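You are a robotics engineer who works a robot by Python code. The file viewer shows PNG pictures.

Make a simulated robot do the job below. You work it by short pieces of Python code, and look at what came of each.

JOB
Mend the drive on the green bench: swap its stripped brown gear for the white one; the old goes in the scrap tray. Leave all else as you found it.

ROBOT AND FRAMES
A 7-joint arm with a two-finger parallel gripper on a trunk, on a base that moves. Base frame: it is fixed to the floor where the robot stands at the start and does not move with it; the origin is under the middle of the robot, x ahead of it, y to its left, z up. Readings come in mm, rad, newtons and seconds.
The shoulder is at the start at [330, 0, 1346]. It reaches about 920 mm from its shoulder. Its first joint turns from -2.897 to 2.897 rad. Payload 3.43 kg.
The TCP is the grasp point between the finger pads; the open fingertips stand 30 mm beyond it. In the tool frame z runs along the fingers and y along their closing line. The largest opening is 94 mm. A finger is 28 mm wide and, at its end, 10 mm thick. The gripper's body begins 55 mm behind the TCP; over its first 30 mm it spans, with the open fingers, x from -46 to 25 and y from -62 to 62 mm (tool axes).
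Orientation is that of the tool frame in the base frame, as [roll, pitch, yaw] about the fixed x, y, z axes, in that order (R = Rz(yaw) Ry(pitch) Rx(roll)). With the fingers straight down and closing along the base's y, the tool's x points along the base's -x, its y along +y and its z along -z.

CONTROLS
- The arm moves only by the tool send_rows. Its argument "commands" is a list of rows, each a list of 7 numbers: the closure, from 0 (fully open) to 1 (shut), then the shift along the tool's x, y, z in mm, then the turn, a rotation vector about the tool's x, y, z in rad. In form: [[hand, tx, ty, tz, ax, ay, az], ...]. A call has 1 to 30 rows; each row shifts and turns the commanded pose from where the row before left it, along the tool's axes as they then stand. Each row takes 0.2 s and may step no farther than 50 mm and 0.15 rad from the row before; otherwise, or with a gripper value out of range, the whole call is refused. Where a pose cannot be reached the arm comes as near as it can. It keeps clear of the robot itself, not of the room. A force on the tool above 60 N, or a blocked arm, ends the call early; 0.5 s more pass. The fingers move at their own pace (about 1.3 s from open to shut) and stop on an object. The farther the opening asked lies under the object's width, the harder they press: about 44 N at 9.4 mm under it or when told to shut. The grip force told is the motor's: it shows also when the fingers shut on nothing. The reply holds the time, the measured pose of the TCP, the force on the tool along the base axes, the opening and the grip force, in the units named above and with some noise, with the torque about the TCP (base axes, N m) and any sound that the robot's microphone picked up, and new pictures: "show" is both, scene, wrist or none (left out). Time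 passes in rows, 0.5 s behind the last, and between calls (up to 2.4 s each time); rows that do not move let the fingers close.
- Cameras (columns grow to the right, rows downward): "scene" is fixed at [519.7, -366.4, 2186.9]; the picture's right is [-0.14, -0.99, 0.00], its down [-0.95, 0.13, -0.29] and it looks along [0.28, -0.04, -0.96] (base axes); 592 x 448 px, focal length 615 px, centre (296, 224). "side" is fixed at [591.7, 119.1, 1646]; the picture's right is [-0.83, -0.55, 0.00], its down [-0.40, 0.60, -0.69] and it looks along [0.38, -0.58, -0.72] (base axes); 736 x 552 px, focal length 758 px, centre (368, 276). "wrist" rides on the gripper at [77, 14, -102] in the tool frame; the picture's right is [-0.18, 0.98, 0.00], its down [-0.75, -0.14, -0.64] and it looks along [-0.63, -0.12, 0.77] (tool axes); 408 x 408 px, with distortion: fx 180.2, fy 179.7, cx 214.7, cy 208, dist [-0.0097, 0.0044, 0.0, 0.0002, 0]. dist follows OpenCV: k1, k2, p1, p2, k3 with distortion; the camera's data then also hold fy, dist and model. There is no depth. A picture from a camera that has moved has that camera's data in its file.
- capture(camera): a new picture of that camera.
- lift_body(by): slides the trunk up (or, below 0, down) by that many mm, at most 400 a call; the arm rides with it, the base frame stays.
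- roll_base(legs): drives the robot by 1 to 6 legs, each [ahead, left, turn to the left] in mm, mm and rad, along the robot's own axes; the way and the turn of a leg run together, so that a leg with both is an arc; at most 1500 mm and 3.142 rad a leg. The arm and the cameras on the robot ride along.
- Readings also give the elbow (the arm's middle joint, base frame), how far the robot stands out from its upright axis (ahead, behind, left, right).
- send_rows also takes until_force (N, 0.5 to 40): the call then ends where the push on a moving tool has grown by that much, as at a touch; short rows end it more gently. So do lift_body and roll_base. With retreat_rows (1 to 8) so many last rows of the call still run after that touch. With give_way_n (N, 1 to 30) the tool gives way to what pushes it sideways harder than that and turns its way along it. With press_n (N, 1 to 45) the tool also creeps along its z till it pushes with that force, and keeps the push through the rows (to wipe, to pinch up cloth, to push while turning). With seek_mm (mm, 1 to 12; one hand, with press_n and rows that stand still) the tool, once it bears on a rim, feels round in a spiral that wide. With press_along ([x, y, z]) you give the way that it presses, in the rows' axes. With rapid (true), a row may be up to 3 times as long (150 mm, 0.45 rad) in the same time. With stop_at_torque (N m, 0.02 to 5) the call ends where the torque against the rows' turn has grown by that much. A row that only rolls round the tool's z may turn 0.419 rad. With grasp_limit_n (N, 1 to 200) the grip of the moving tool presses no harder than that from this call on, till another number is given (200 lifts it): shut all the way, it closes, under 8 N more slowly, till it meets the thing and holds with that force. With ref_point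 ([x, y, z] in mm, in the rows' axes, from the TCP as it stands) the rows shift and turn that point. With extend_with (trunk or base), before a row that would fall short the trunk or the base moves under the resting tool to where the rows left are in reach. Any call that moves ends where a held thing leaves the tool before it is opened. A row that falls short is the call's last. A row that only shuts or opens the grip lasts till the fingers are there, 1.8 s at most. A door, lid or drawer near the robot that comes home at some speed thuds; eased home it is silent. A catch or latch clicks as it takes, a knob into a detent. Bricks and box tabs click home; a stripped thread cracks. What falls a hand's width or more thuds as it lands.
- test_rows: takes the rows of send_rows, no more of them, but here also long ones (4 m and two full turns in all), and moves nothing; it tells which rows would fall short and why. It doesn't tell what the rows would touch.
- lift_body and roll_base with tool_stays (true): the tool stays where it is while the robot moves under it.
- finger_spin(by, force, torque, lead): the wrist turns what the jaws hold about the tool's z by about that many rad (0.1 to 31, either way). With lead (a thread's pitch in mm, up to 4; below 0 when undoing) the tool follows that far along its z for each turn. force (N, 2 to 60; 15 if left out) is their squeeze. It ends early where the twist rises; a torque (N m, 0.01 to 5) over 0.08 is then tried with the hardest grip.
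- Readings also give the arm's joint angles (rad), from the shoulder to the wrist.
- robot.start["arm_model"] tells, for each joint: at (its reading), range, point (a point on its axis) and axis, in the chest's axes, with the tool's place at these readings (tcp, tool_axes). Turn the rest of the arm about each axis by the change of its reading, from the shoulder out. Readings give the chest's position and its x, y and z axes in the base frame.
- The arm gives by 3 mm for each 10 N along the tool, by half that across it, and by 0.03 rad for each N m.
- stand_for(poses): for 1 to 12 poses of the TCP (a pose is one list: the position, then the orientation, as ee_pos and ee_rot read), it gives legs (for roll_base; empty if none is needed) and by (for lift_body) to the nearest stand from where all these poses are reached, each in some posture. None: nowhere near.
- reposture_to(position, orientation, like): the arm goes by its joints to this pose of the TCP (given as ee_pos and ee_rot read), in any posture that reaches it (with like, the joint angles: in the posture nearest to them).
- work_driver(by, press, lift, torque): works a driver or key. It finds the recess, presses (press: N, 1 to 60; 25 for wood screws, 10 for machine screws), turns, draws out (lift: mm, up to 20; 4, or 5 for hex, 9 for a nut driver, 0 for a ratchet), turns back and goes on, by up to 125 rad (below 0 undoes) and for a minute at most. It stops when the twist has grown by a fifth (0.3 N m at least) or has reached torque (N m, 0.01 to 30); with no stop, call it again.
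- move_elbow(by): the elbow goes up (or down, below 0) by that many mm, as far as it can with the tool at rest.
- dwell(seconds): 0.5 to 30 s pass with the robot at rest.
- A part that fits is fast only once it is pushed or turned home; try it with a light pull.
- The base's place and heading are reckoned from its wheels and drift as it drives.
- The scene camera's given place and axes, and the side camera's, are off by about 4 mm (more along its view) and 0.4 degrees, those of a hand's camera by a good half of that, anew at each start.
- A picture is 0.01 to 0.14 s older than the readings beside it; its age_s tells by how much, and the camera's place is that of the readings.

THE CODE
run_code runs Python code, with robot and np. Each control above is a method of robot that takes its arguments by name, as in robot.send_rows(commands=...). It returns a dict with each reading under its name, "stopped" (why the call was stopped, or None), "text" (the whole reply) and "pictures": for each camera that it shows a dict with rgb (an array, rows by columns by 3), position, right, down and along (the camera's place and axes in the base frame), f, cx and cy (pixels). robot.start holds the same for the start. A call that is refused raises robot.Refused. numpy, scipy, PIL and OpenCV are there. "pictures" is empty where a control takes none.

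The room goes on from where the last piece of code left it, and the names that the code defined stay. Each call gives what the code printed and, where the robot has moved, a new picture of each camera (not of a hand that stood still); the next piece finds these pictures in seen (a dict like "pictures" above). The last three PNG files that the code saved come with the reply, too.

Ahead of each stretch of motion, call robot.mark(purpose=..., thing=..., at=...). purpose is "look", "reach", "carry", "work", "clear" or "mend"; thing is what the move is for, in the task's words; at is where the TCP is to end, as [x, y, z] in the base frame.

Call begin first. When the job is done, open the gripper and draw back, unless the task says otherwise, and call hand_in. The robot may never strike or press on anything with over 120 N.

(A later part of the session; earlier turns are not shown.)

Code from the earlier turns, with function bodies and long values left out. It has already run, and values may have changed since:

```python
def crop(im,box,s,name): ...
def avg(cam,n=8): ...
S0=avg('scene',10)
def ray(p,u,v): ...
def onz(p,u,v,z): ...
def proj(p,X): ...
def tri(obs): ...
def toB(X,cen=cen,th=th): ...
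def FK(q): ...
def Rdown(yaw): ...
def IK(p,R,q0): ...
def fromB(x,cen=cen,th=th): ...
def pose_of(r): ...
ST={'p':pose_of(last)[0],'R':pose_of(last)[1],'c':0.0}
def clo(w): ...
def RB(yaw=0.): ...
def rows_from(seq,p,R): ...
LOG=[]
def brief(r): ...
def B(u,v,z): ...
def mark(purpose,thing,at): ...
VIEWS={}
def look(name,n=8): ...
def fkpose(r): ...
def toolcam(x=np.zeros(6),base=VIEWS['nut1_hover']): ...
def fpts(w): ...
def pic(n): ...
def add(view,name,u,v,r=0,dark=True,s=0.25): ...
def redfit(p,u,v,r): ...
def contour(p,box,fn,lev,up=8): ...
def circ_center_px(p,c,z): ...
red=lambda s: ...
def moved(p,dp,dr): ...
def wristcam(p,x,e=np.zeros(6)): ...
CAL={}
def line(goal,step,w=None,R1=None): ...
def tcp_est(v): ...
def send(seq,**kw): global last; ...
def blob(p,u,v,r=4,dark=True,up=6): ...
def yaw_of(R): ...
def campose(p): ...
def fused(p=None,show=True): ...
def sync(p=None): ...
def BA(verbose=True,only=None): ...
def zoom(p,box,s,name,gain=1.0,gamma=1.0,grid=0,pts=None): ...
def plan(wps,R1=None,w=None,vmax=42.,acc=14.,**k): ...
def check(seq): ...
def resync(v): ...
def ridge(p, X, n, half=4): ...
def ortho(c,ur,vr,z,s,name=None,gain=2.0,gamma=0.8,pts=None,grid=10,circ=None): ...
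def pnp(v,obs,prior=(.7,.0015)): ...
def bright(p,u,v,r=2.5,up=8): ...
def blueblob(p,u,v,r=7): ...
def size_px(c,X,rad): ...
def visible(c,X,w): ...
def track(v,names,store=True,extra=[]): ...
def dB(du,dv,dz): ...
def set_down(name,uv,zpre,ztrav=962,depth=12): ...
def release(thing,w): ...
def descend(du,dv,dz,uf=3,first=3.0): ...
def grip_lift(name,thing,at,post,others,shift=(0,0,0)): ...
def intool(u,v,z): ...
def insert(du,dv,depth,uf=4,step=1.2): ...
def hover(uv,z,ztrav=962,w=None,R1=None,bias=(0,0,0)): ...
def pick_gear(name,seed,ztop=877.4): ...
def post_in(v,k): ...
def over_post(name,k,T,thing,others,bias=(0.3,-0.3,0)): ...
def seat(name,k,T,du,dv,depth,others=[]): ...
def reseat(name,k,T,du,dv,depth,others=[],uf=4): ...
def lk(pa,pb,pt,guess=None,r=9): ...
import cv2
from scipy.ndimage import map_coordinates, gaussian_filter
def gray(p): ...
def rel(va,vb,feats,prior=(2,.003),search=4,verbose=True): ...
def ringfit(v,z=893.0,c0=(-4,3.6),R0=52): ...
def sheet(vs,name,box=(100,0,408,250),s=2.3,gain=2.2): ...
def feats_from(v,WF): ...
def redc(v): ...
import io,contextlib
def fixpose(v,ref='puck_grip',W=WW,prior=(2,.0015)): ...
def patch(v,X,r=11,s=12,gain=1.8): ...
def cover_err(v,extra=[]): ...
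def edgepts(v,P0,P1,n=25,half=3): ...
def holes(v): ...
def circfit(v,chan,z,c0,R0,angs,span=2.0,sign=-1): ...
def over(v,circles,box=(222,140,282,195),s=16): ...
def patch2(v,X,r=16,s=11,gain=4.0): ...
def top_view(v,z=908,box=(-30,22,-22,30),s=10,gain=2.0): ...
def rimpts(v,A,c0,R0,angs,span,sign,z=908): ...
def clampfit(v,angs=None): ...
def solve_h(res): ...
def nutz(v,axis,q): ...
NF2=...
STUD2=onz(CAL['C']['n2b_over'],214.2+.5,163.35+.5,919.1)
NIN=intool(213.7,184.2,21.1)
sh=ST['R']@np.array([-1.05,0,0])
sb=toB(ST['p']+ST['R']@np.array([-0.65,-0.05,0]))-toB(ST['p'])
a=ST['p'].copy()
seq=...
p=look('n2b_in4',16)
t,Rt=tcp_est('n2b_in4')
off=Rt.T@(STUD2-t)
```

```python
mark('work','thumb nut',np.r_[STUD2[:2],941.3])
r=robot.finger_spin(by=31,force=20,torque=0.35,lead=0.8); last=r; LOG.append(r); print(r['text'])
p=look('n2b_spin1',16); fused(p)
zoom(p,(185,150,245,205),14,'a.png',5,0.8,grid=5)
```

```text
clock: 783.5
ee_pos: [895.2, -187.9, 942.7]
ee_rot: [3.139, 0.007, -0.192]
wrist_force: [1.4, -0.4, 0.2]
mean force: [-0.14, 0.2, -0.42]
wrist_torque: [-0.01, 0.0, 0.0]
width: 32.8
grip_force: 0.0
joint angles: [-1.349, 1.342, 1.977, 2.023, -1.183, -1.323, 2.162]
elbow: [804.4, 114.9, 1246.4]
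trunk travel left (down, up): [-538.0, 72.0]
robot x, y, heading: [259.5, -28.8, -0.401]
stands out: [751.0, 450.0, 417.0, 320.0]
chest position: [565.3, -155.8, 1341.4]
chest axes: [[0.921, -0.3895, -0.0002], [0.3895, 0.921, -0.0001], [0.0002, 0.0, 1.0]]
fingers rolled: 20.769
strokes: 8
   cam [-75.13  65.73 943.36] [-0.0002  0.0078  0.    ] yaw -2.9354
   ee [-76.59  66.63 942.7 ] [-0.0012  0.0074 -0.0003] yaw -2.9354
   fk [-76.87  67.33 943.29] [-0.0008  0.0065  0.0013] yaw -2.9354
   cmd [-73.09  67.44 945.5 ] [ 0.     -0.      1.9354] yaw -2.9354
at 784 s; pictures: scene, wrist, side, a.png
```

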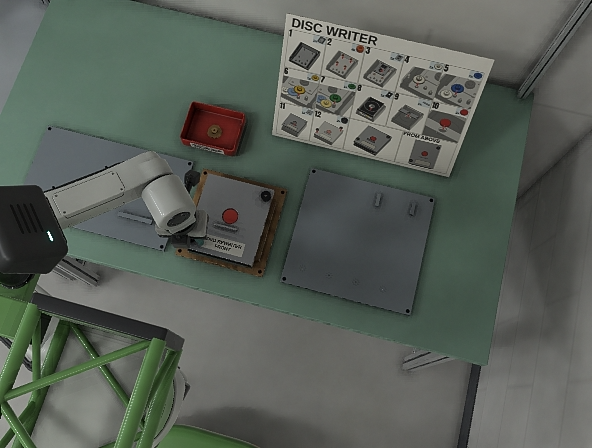

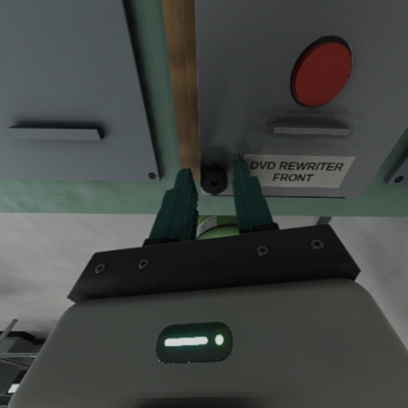

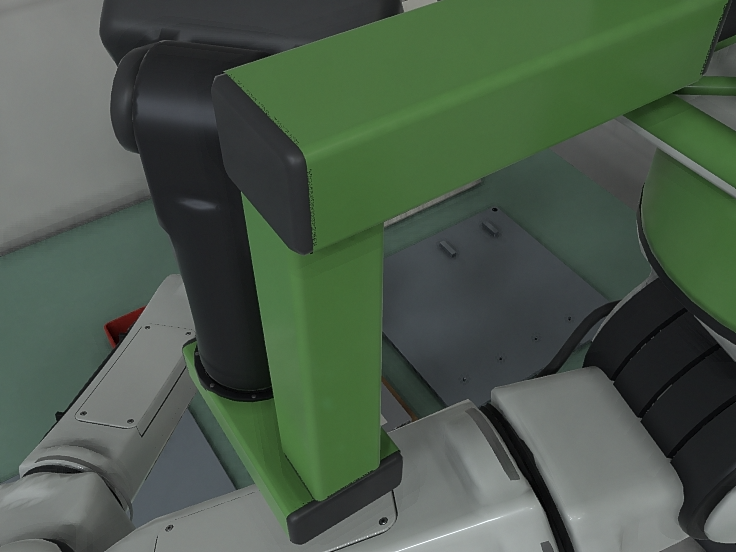

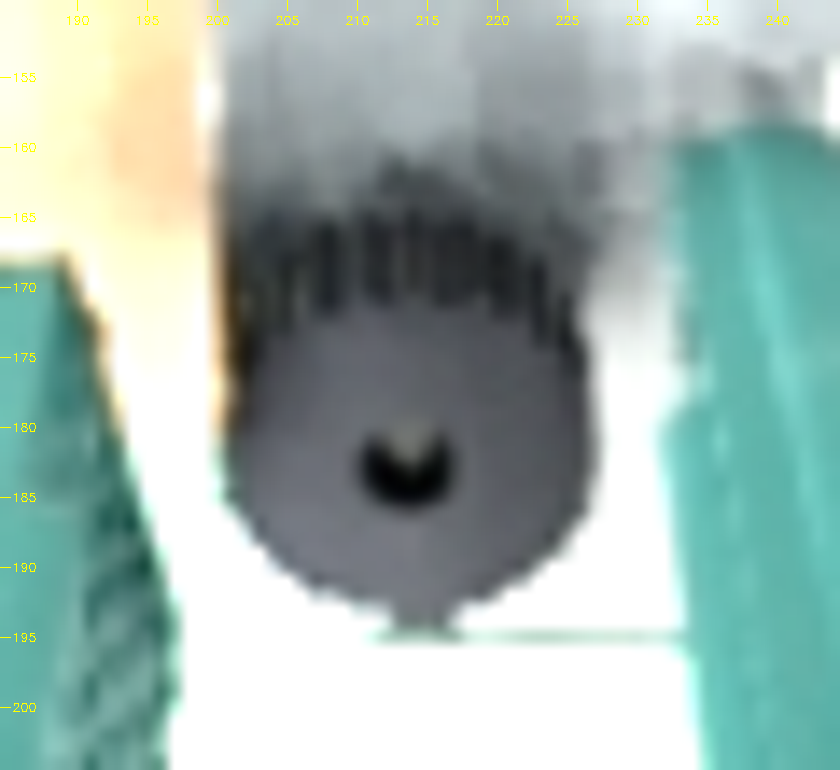

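```python
r=robot.finger_spin(by=18,force=20,torque=0.35,lead=0.8); last=r; LOG.append(r); print(r['text'])
p=look('n2b_spin2',16); fused(p)
zoom(p,(185,150,245,205),14,'a.png',5,0.8,grid=5)
```

```text
clock: 830.2
ee_pos: [897.1, -188.5, 942.0]
ee_rot: [-3.133, 0.007, 1.639]
wrist_force: [0.1, 0.0, 0.4]
mean force: [-0.13, 0.07, 0.31]
wrist_torque: [0.0, 0.02, -0.01]
width: 33.5
grip_force: 0.2
joint angles: [-1.531, 0.923, 1.724, 2.044, -0.935, -1.738, 0.592]
elbow: [722.7, 93.4, 1112.4]
trunk travel left (down, up): [-538.0, 72.0]
robot x, y, heading: [259.5, -28.8, -0.401]
stands out: [727.0, 450.0, 375.0, 320.0]
chest position: [565.3, -155.8, 1341.6]
chest axes: [[0.921, -0.3895, -0.0001], [0.3895, 0.921, -0.0001], [0.0002, 0.0, 1.0]]
fingers rolled: 7.051
strokes: 5
stopped: it turns too hard, or the strokes slip, at about 0.30 N m
   cam [-73.59  67.18 941.7 ] [-0.0066  0.0086 -0.    ] yaw -1.1025
   ee [-74.6   66.81 942.  ] [-0.0076  0.0081 -0.0021] yaw -1.1025
   fk [-75.6   66.77 941.67] [-0.0058  0.0068 -0.0016] yaw -1.1025
   cmd [-73.09  67.44 945.5 ] [ 0.     -0.      0.1025] yaw -1.1025
at 830 s; pictures: scene, wrist, side, a.png
```

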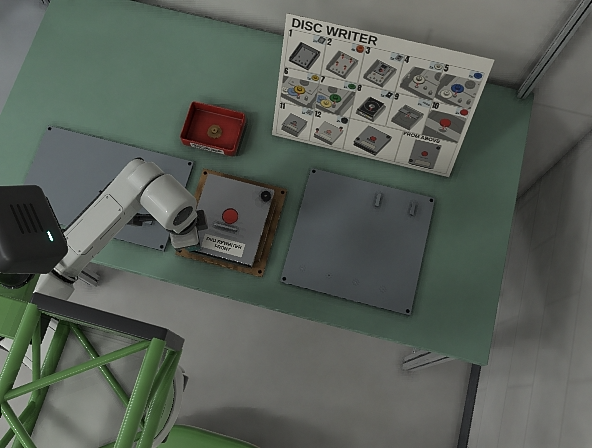

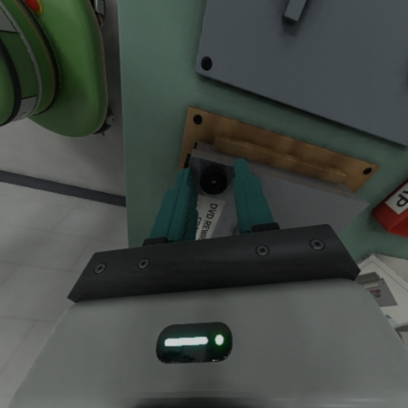

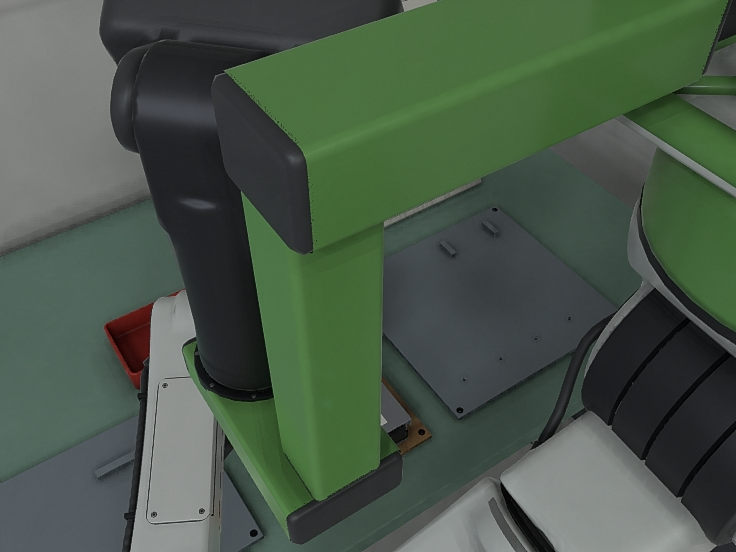

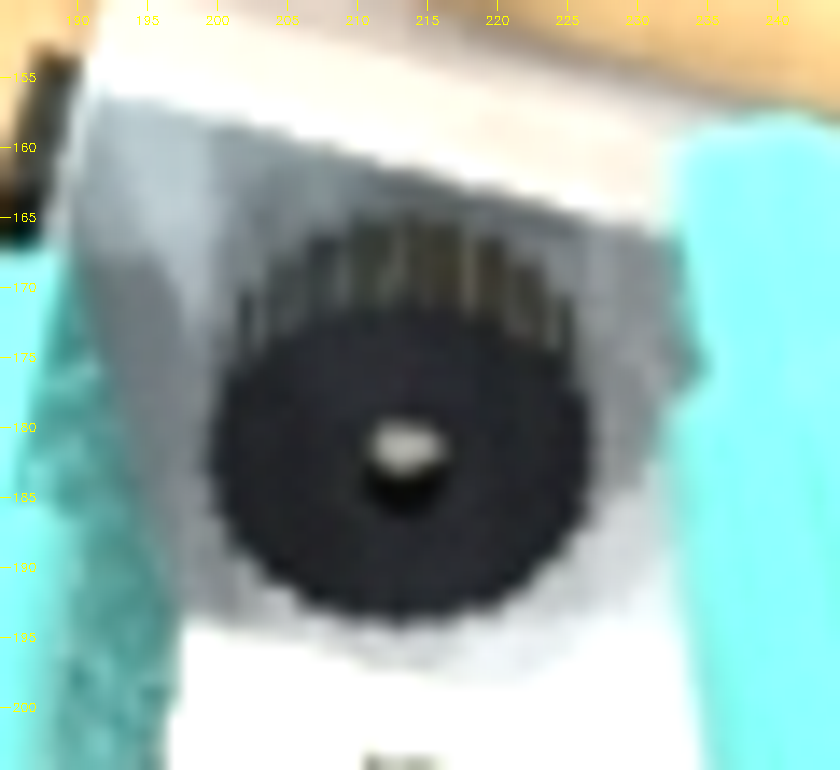

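```python
d,rv=rel('n2b_over','n2b_spin2',NF2[:5],prior=(2,.0015),search=5)
print('nut top on stud axis',nutz('n2b_spin2',STUD2,np.array([213.3,182.7])))
for v in ('nut2_low','nut2_grip'):
    with contextlib.redirect_stdout(io.StringIO()): rel('n2b_over',v,NF2[:5],prior=(2,.0015),search=5)
    print(v,toB(tcp_est(v)[0]).round(2))
def side_view(v,axis,s=16,gain=3.5):
    # the vertical plane through the stud, facing the camera
    c=CAL['C'][v]; f_=c['position']-axis; f_[2]=0; f_/=np.linalg.norm(f_); r_=np.cross([0,0,1],f_)
    xs=np.arange(-16,16,1/s); zs=np.arange(945,880,-1/s*2); X_,Z_=np.meshgrid(xs,zs); W=np.r_[axis[:2],0]+X_.reshape(-1,1)*r_+Z_.reshape(-1,1)*np.array([0,0,1.]); Q=proj(c,W)-.5
    im=np.asarray(VIEWS[v]['rgb'],float); out=np.stack([map_coordinates(im[...,k],[Q[:,1],Q[:,0]],order=3).reshape(X_.shape) for k in range(3)],-1)
    out=(np.clip(out/255*gain,0,1)**0.8*255).astype(np.uint8).copy(); cv2.putText(out,v,(3,16),cv2.FONT_HERSHEY_SIMPLEX,0.55,(255,255,0),1)
    y_=int((945-920.8)*s/2); cv2.line(out,(0,y_),(30,y_),(255,0,0),1); return out
sheet(['nut2_grip','n2b_spin2','nut2_low','n1b_spin3'],'a.png',box=(190,150,238,200),s=11,gain=4.5)
for v,q in (('nut2_grip',(214.2,186.2)),('n2b_spin2',(213.3,182.7))):
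    c=CAL['C'][v]; print(v,[toB(onz(c,q[0]+.5,q[1]+.5,z_)).round(2) for z_ in (920.8,)])
```

```text
pnp n2b_spin2 [-0.7343, -1.1414, -0.1679, -0.0, 0.0002, -0.0015] max res px 0.16
pnp n2b_spin2 [-0.7428, -1.1555, -0.2071, -0.0001, 0.0001, -0.0015] max res px 0.14
[((215, 64.5), [-0.12, 0.0], np.float64(0.07)), ((202.5, 111), [0.02, -0.02], np.float64(0.09)), ((374, 145.5), [-2.35, -2.11], np.float64(1.33)), ((338.5, 170), [0.15, -0.14], np.float64(0.1)), ((284, 36), [0.01, 0.0], np.float64(0.13))]
to ref (du,dv,dz) [ 0.25  1.22 35.11] rot (tool) [-0.0064  0.0086 -0.1023] ref [-73.7   67.   976.61] cur [-73.95  65.78 941.5 ]
nut top on stud axis (array([921.04]), array([1.44, 0.02]))
nut2_low [-73.25  64.63 954.72]
nut2_grip [-75.93  67.13 939.31]
nut2_grip [array([-75.56,  66.89, 920.8 ])]
n2b_spin2 [array([-74.88,  67.  , 920.8 ])]
at 830 s; pictures: a.png
```

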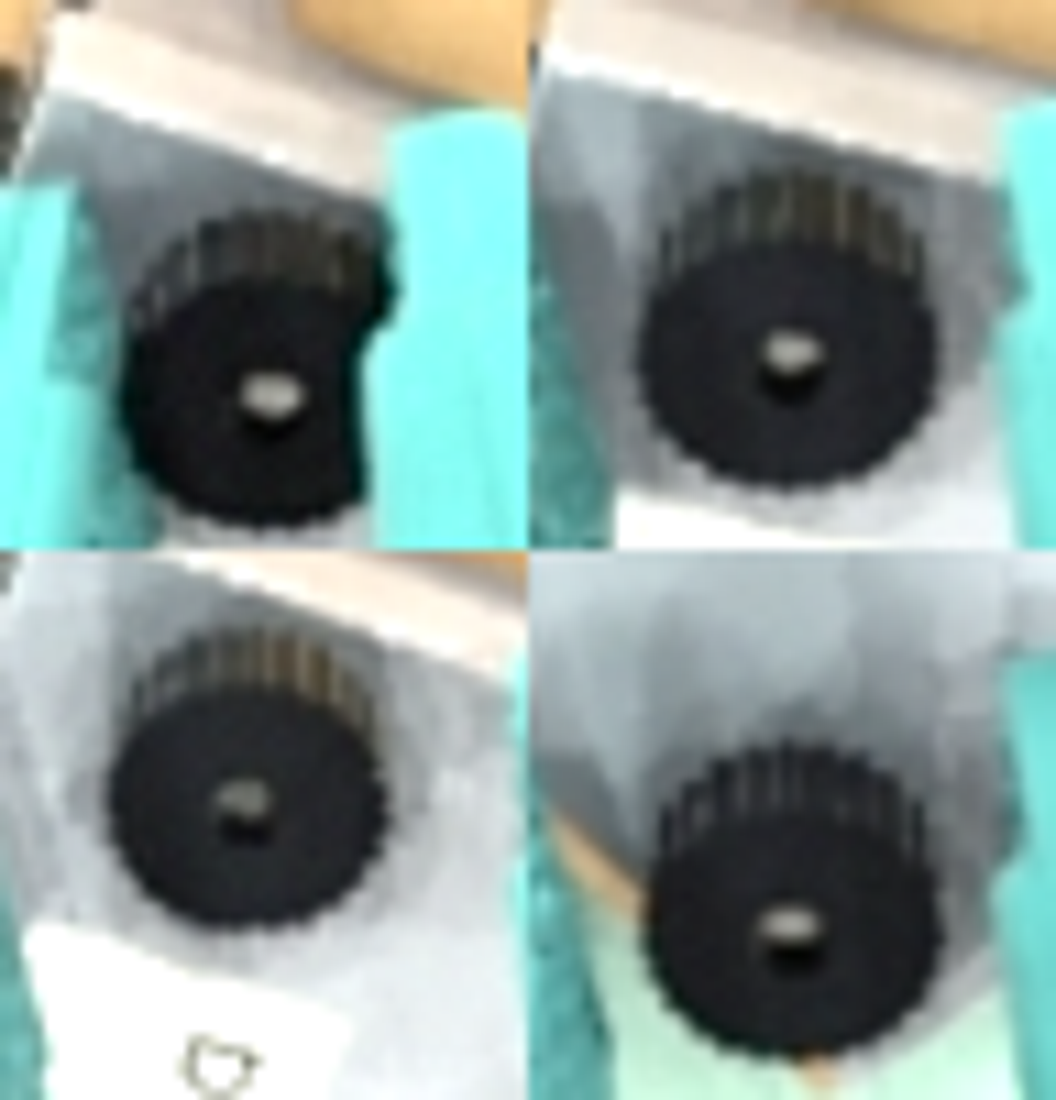

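```python
sync(p); ST['c']=clo(last['width'])
goal=B(-120,200,1060)
mark('clear','thumb nut',goal)
seq=plan([np.r_[ST['p'][:2],1000],goal],RB(-1.1),w=94,blend=25,rspan=(0.3,0.9),wspan=(0.25,0.9))
check(seq); r=send(seq)
sc=avg('scene',16); zoom(sc,(20,90,450,330),3.2,'a.png',1.6,0.8)
zoom(sc,(165,90,305,285),6,'b.png',1.7,0.8)
zoom(S0,(0,0,592,448),2,'c.png',1.6,0.8)
```

```text
9 every row is in reach
t 832.5 B [-120.03  199.91 1061.7 ] rot [ 0.0021  0.0007 -1.1037] cmd-meas [ 0.03  0.09 -1.7 ] w 94.0 g 0.2 F [0.6, -0.3, 0.0] T [-0.03, 0.01, -0.01] stopped None
    joints allow a turn about the tool's z of: [2.269, -3.84]
at 833 s; pictures: scene, wrist, side, a.png, b.png, c.png
```

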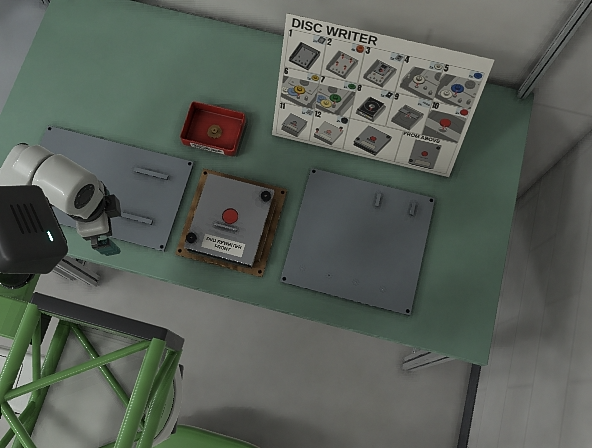

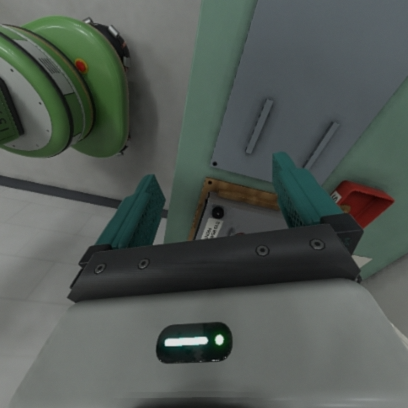

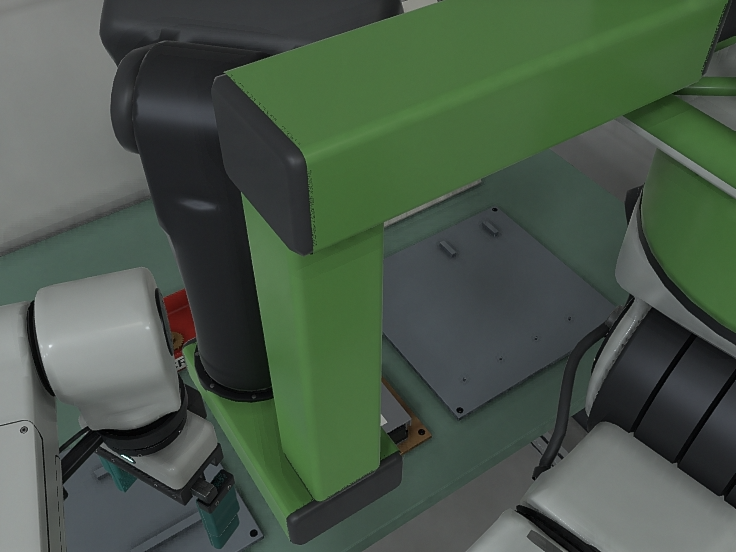

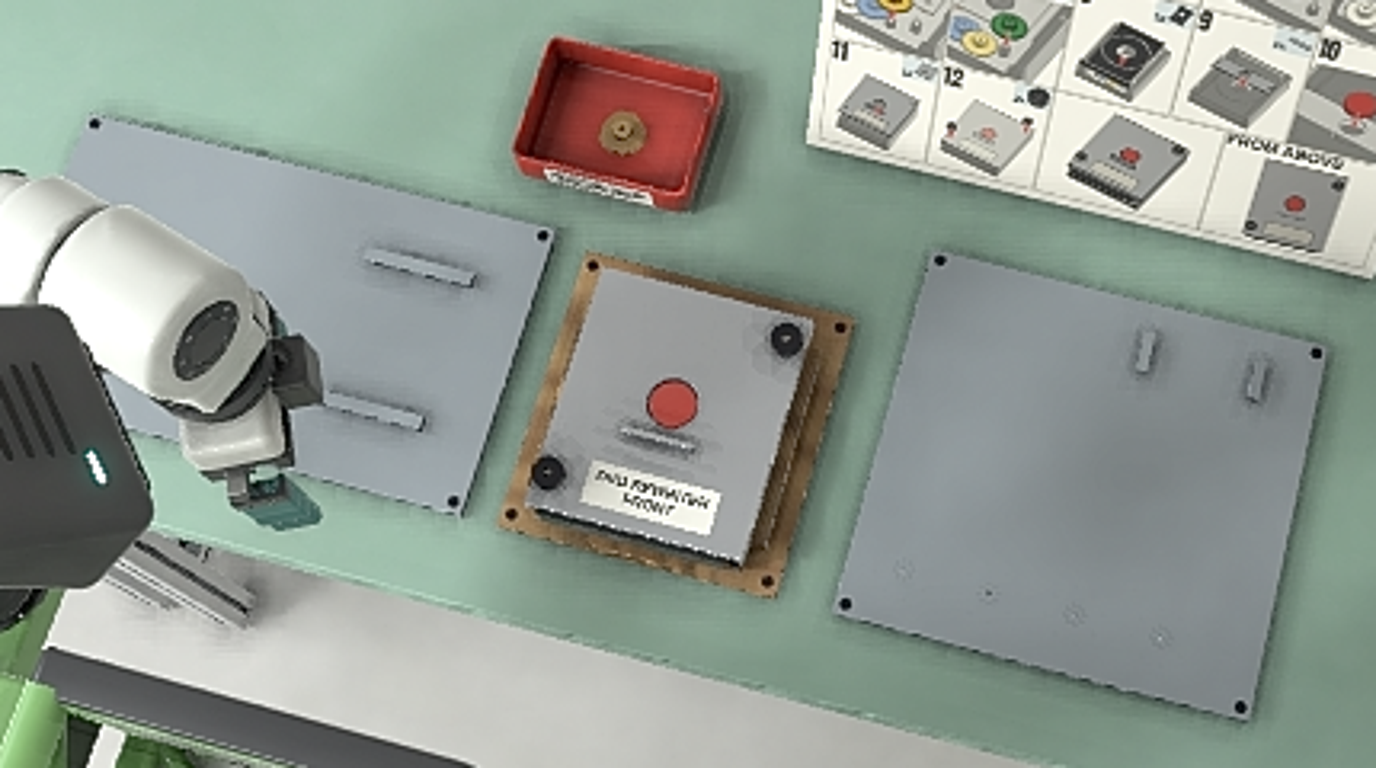

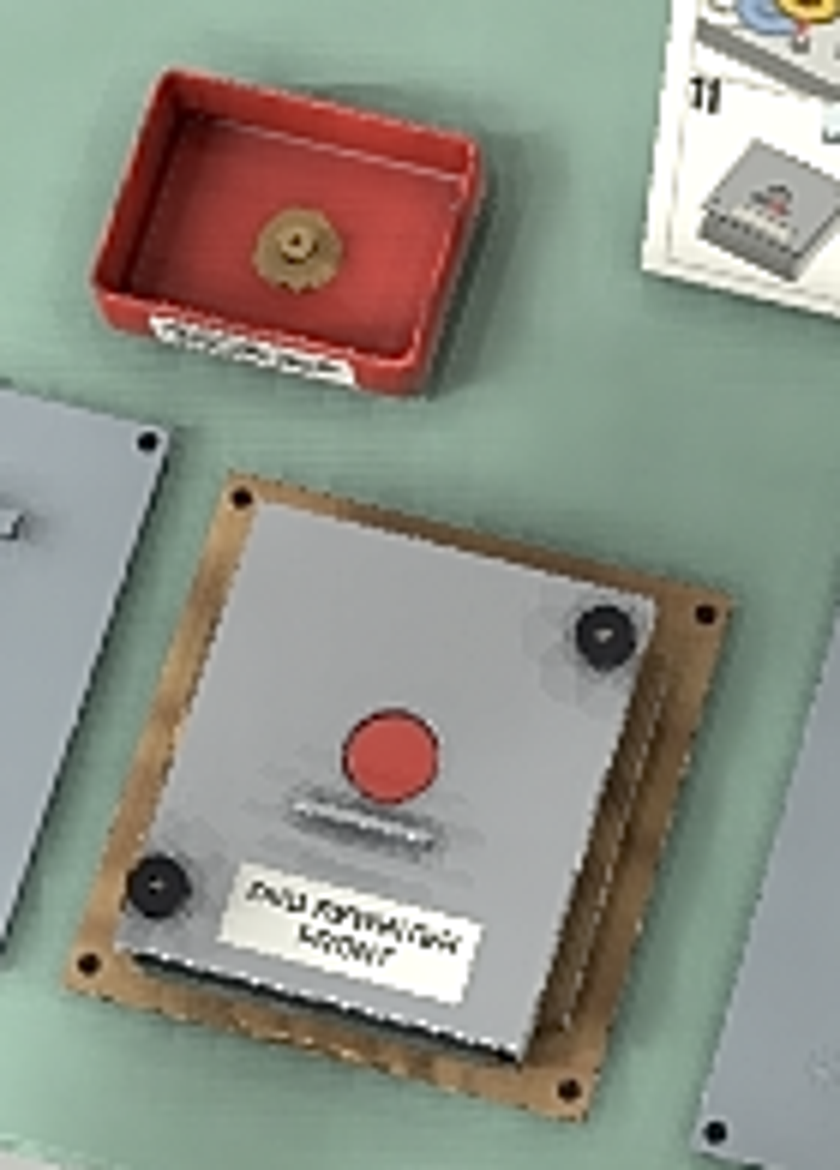

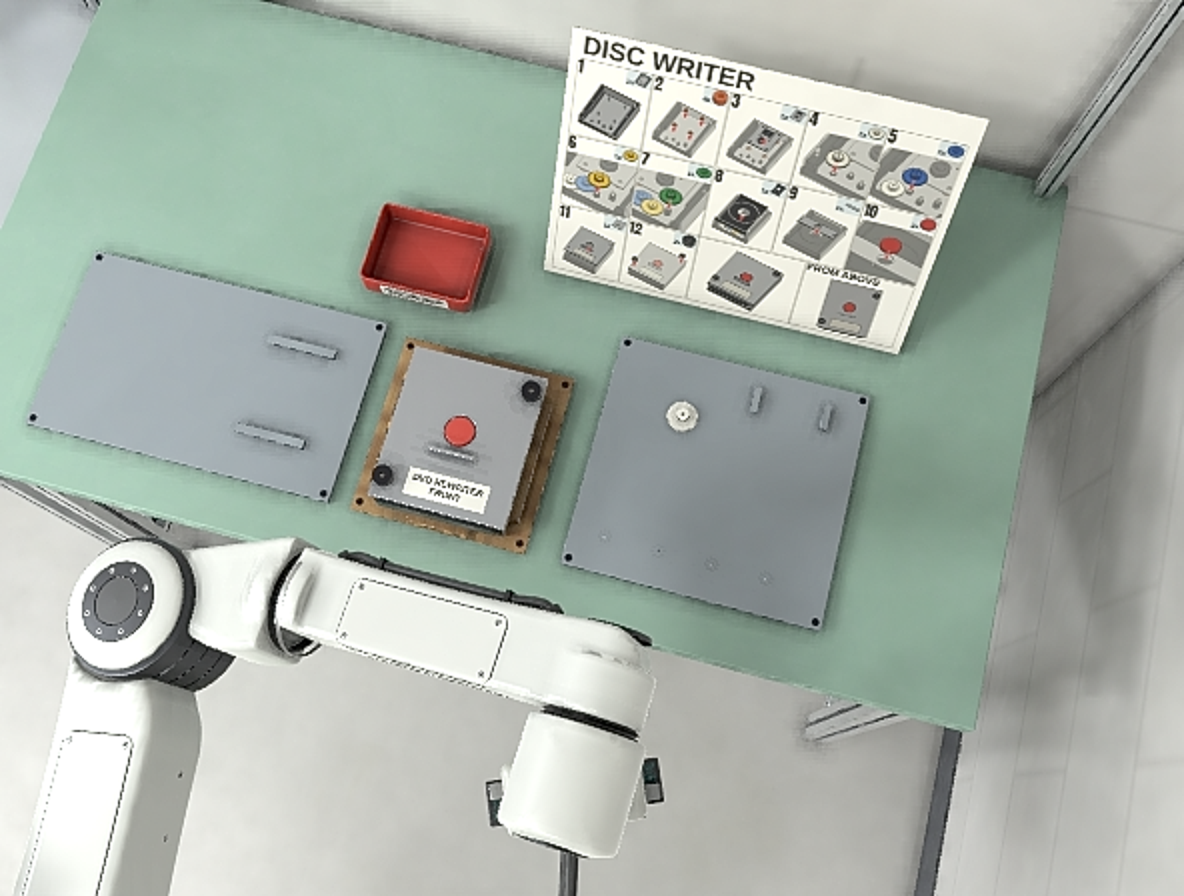

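Request:
hand_in()

```text
Handed in.
```

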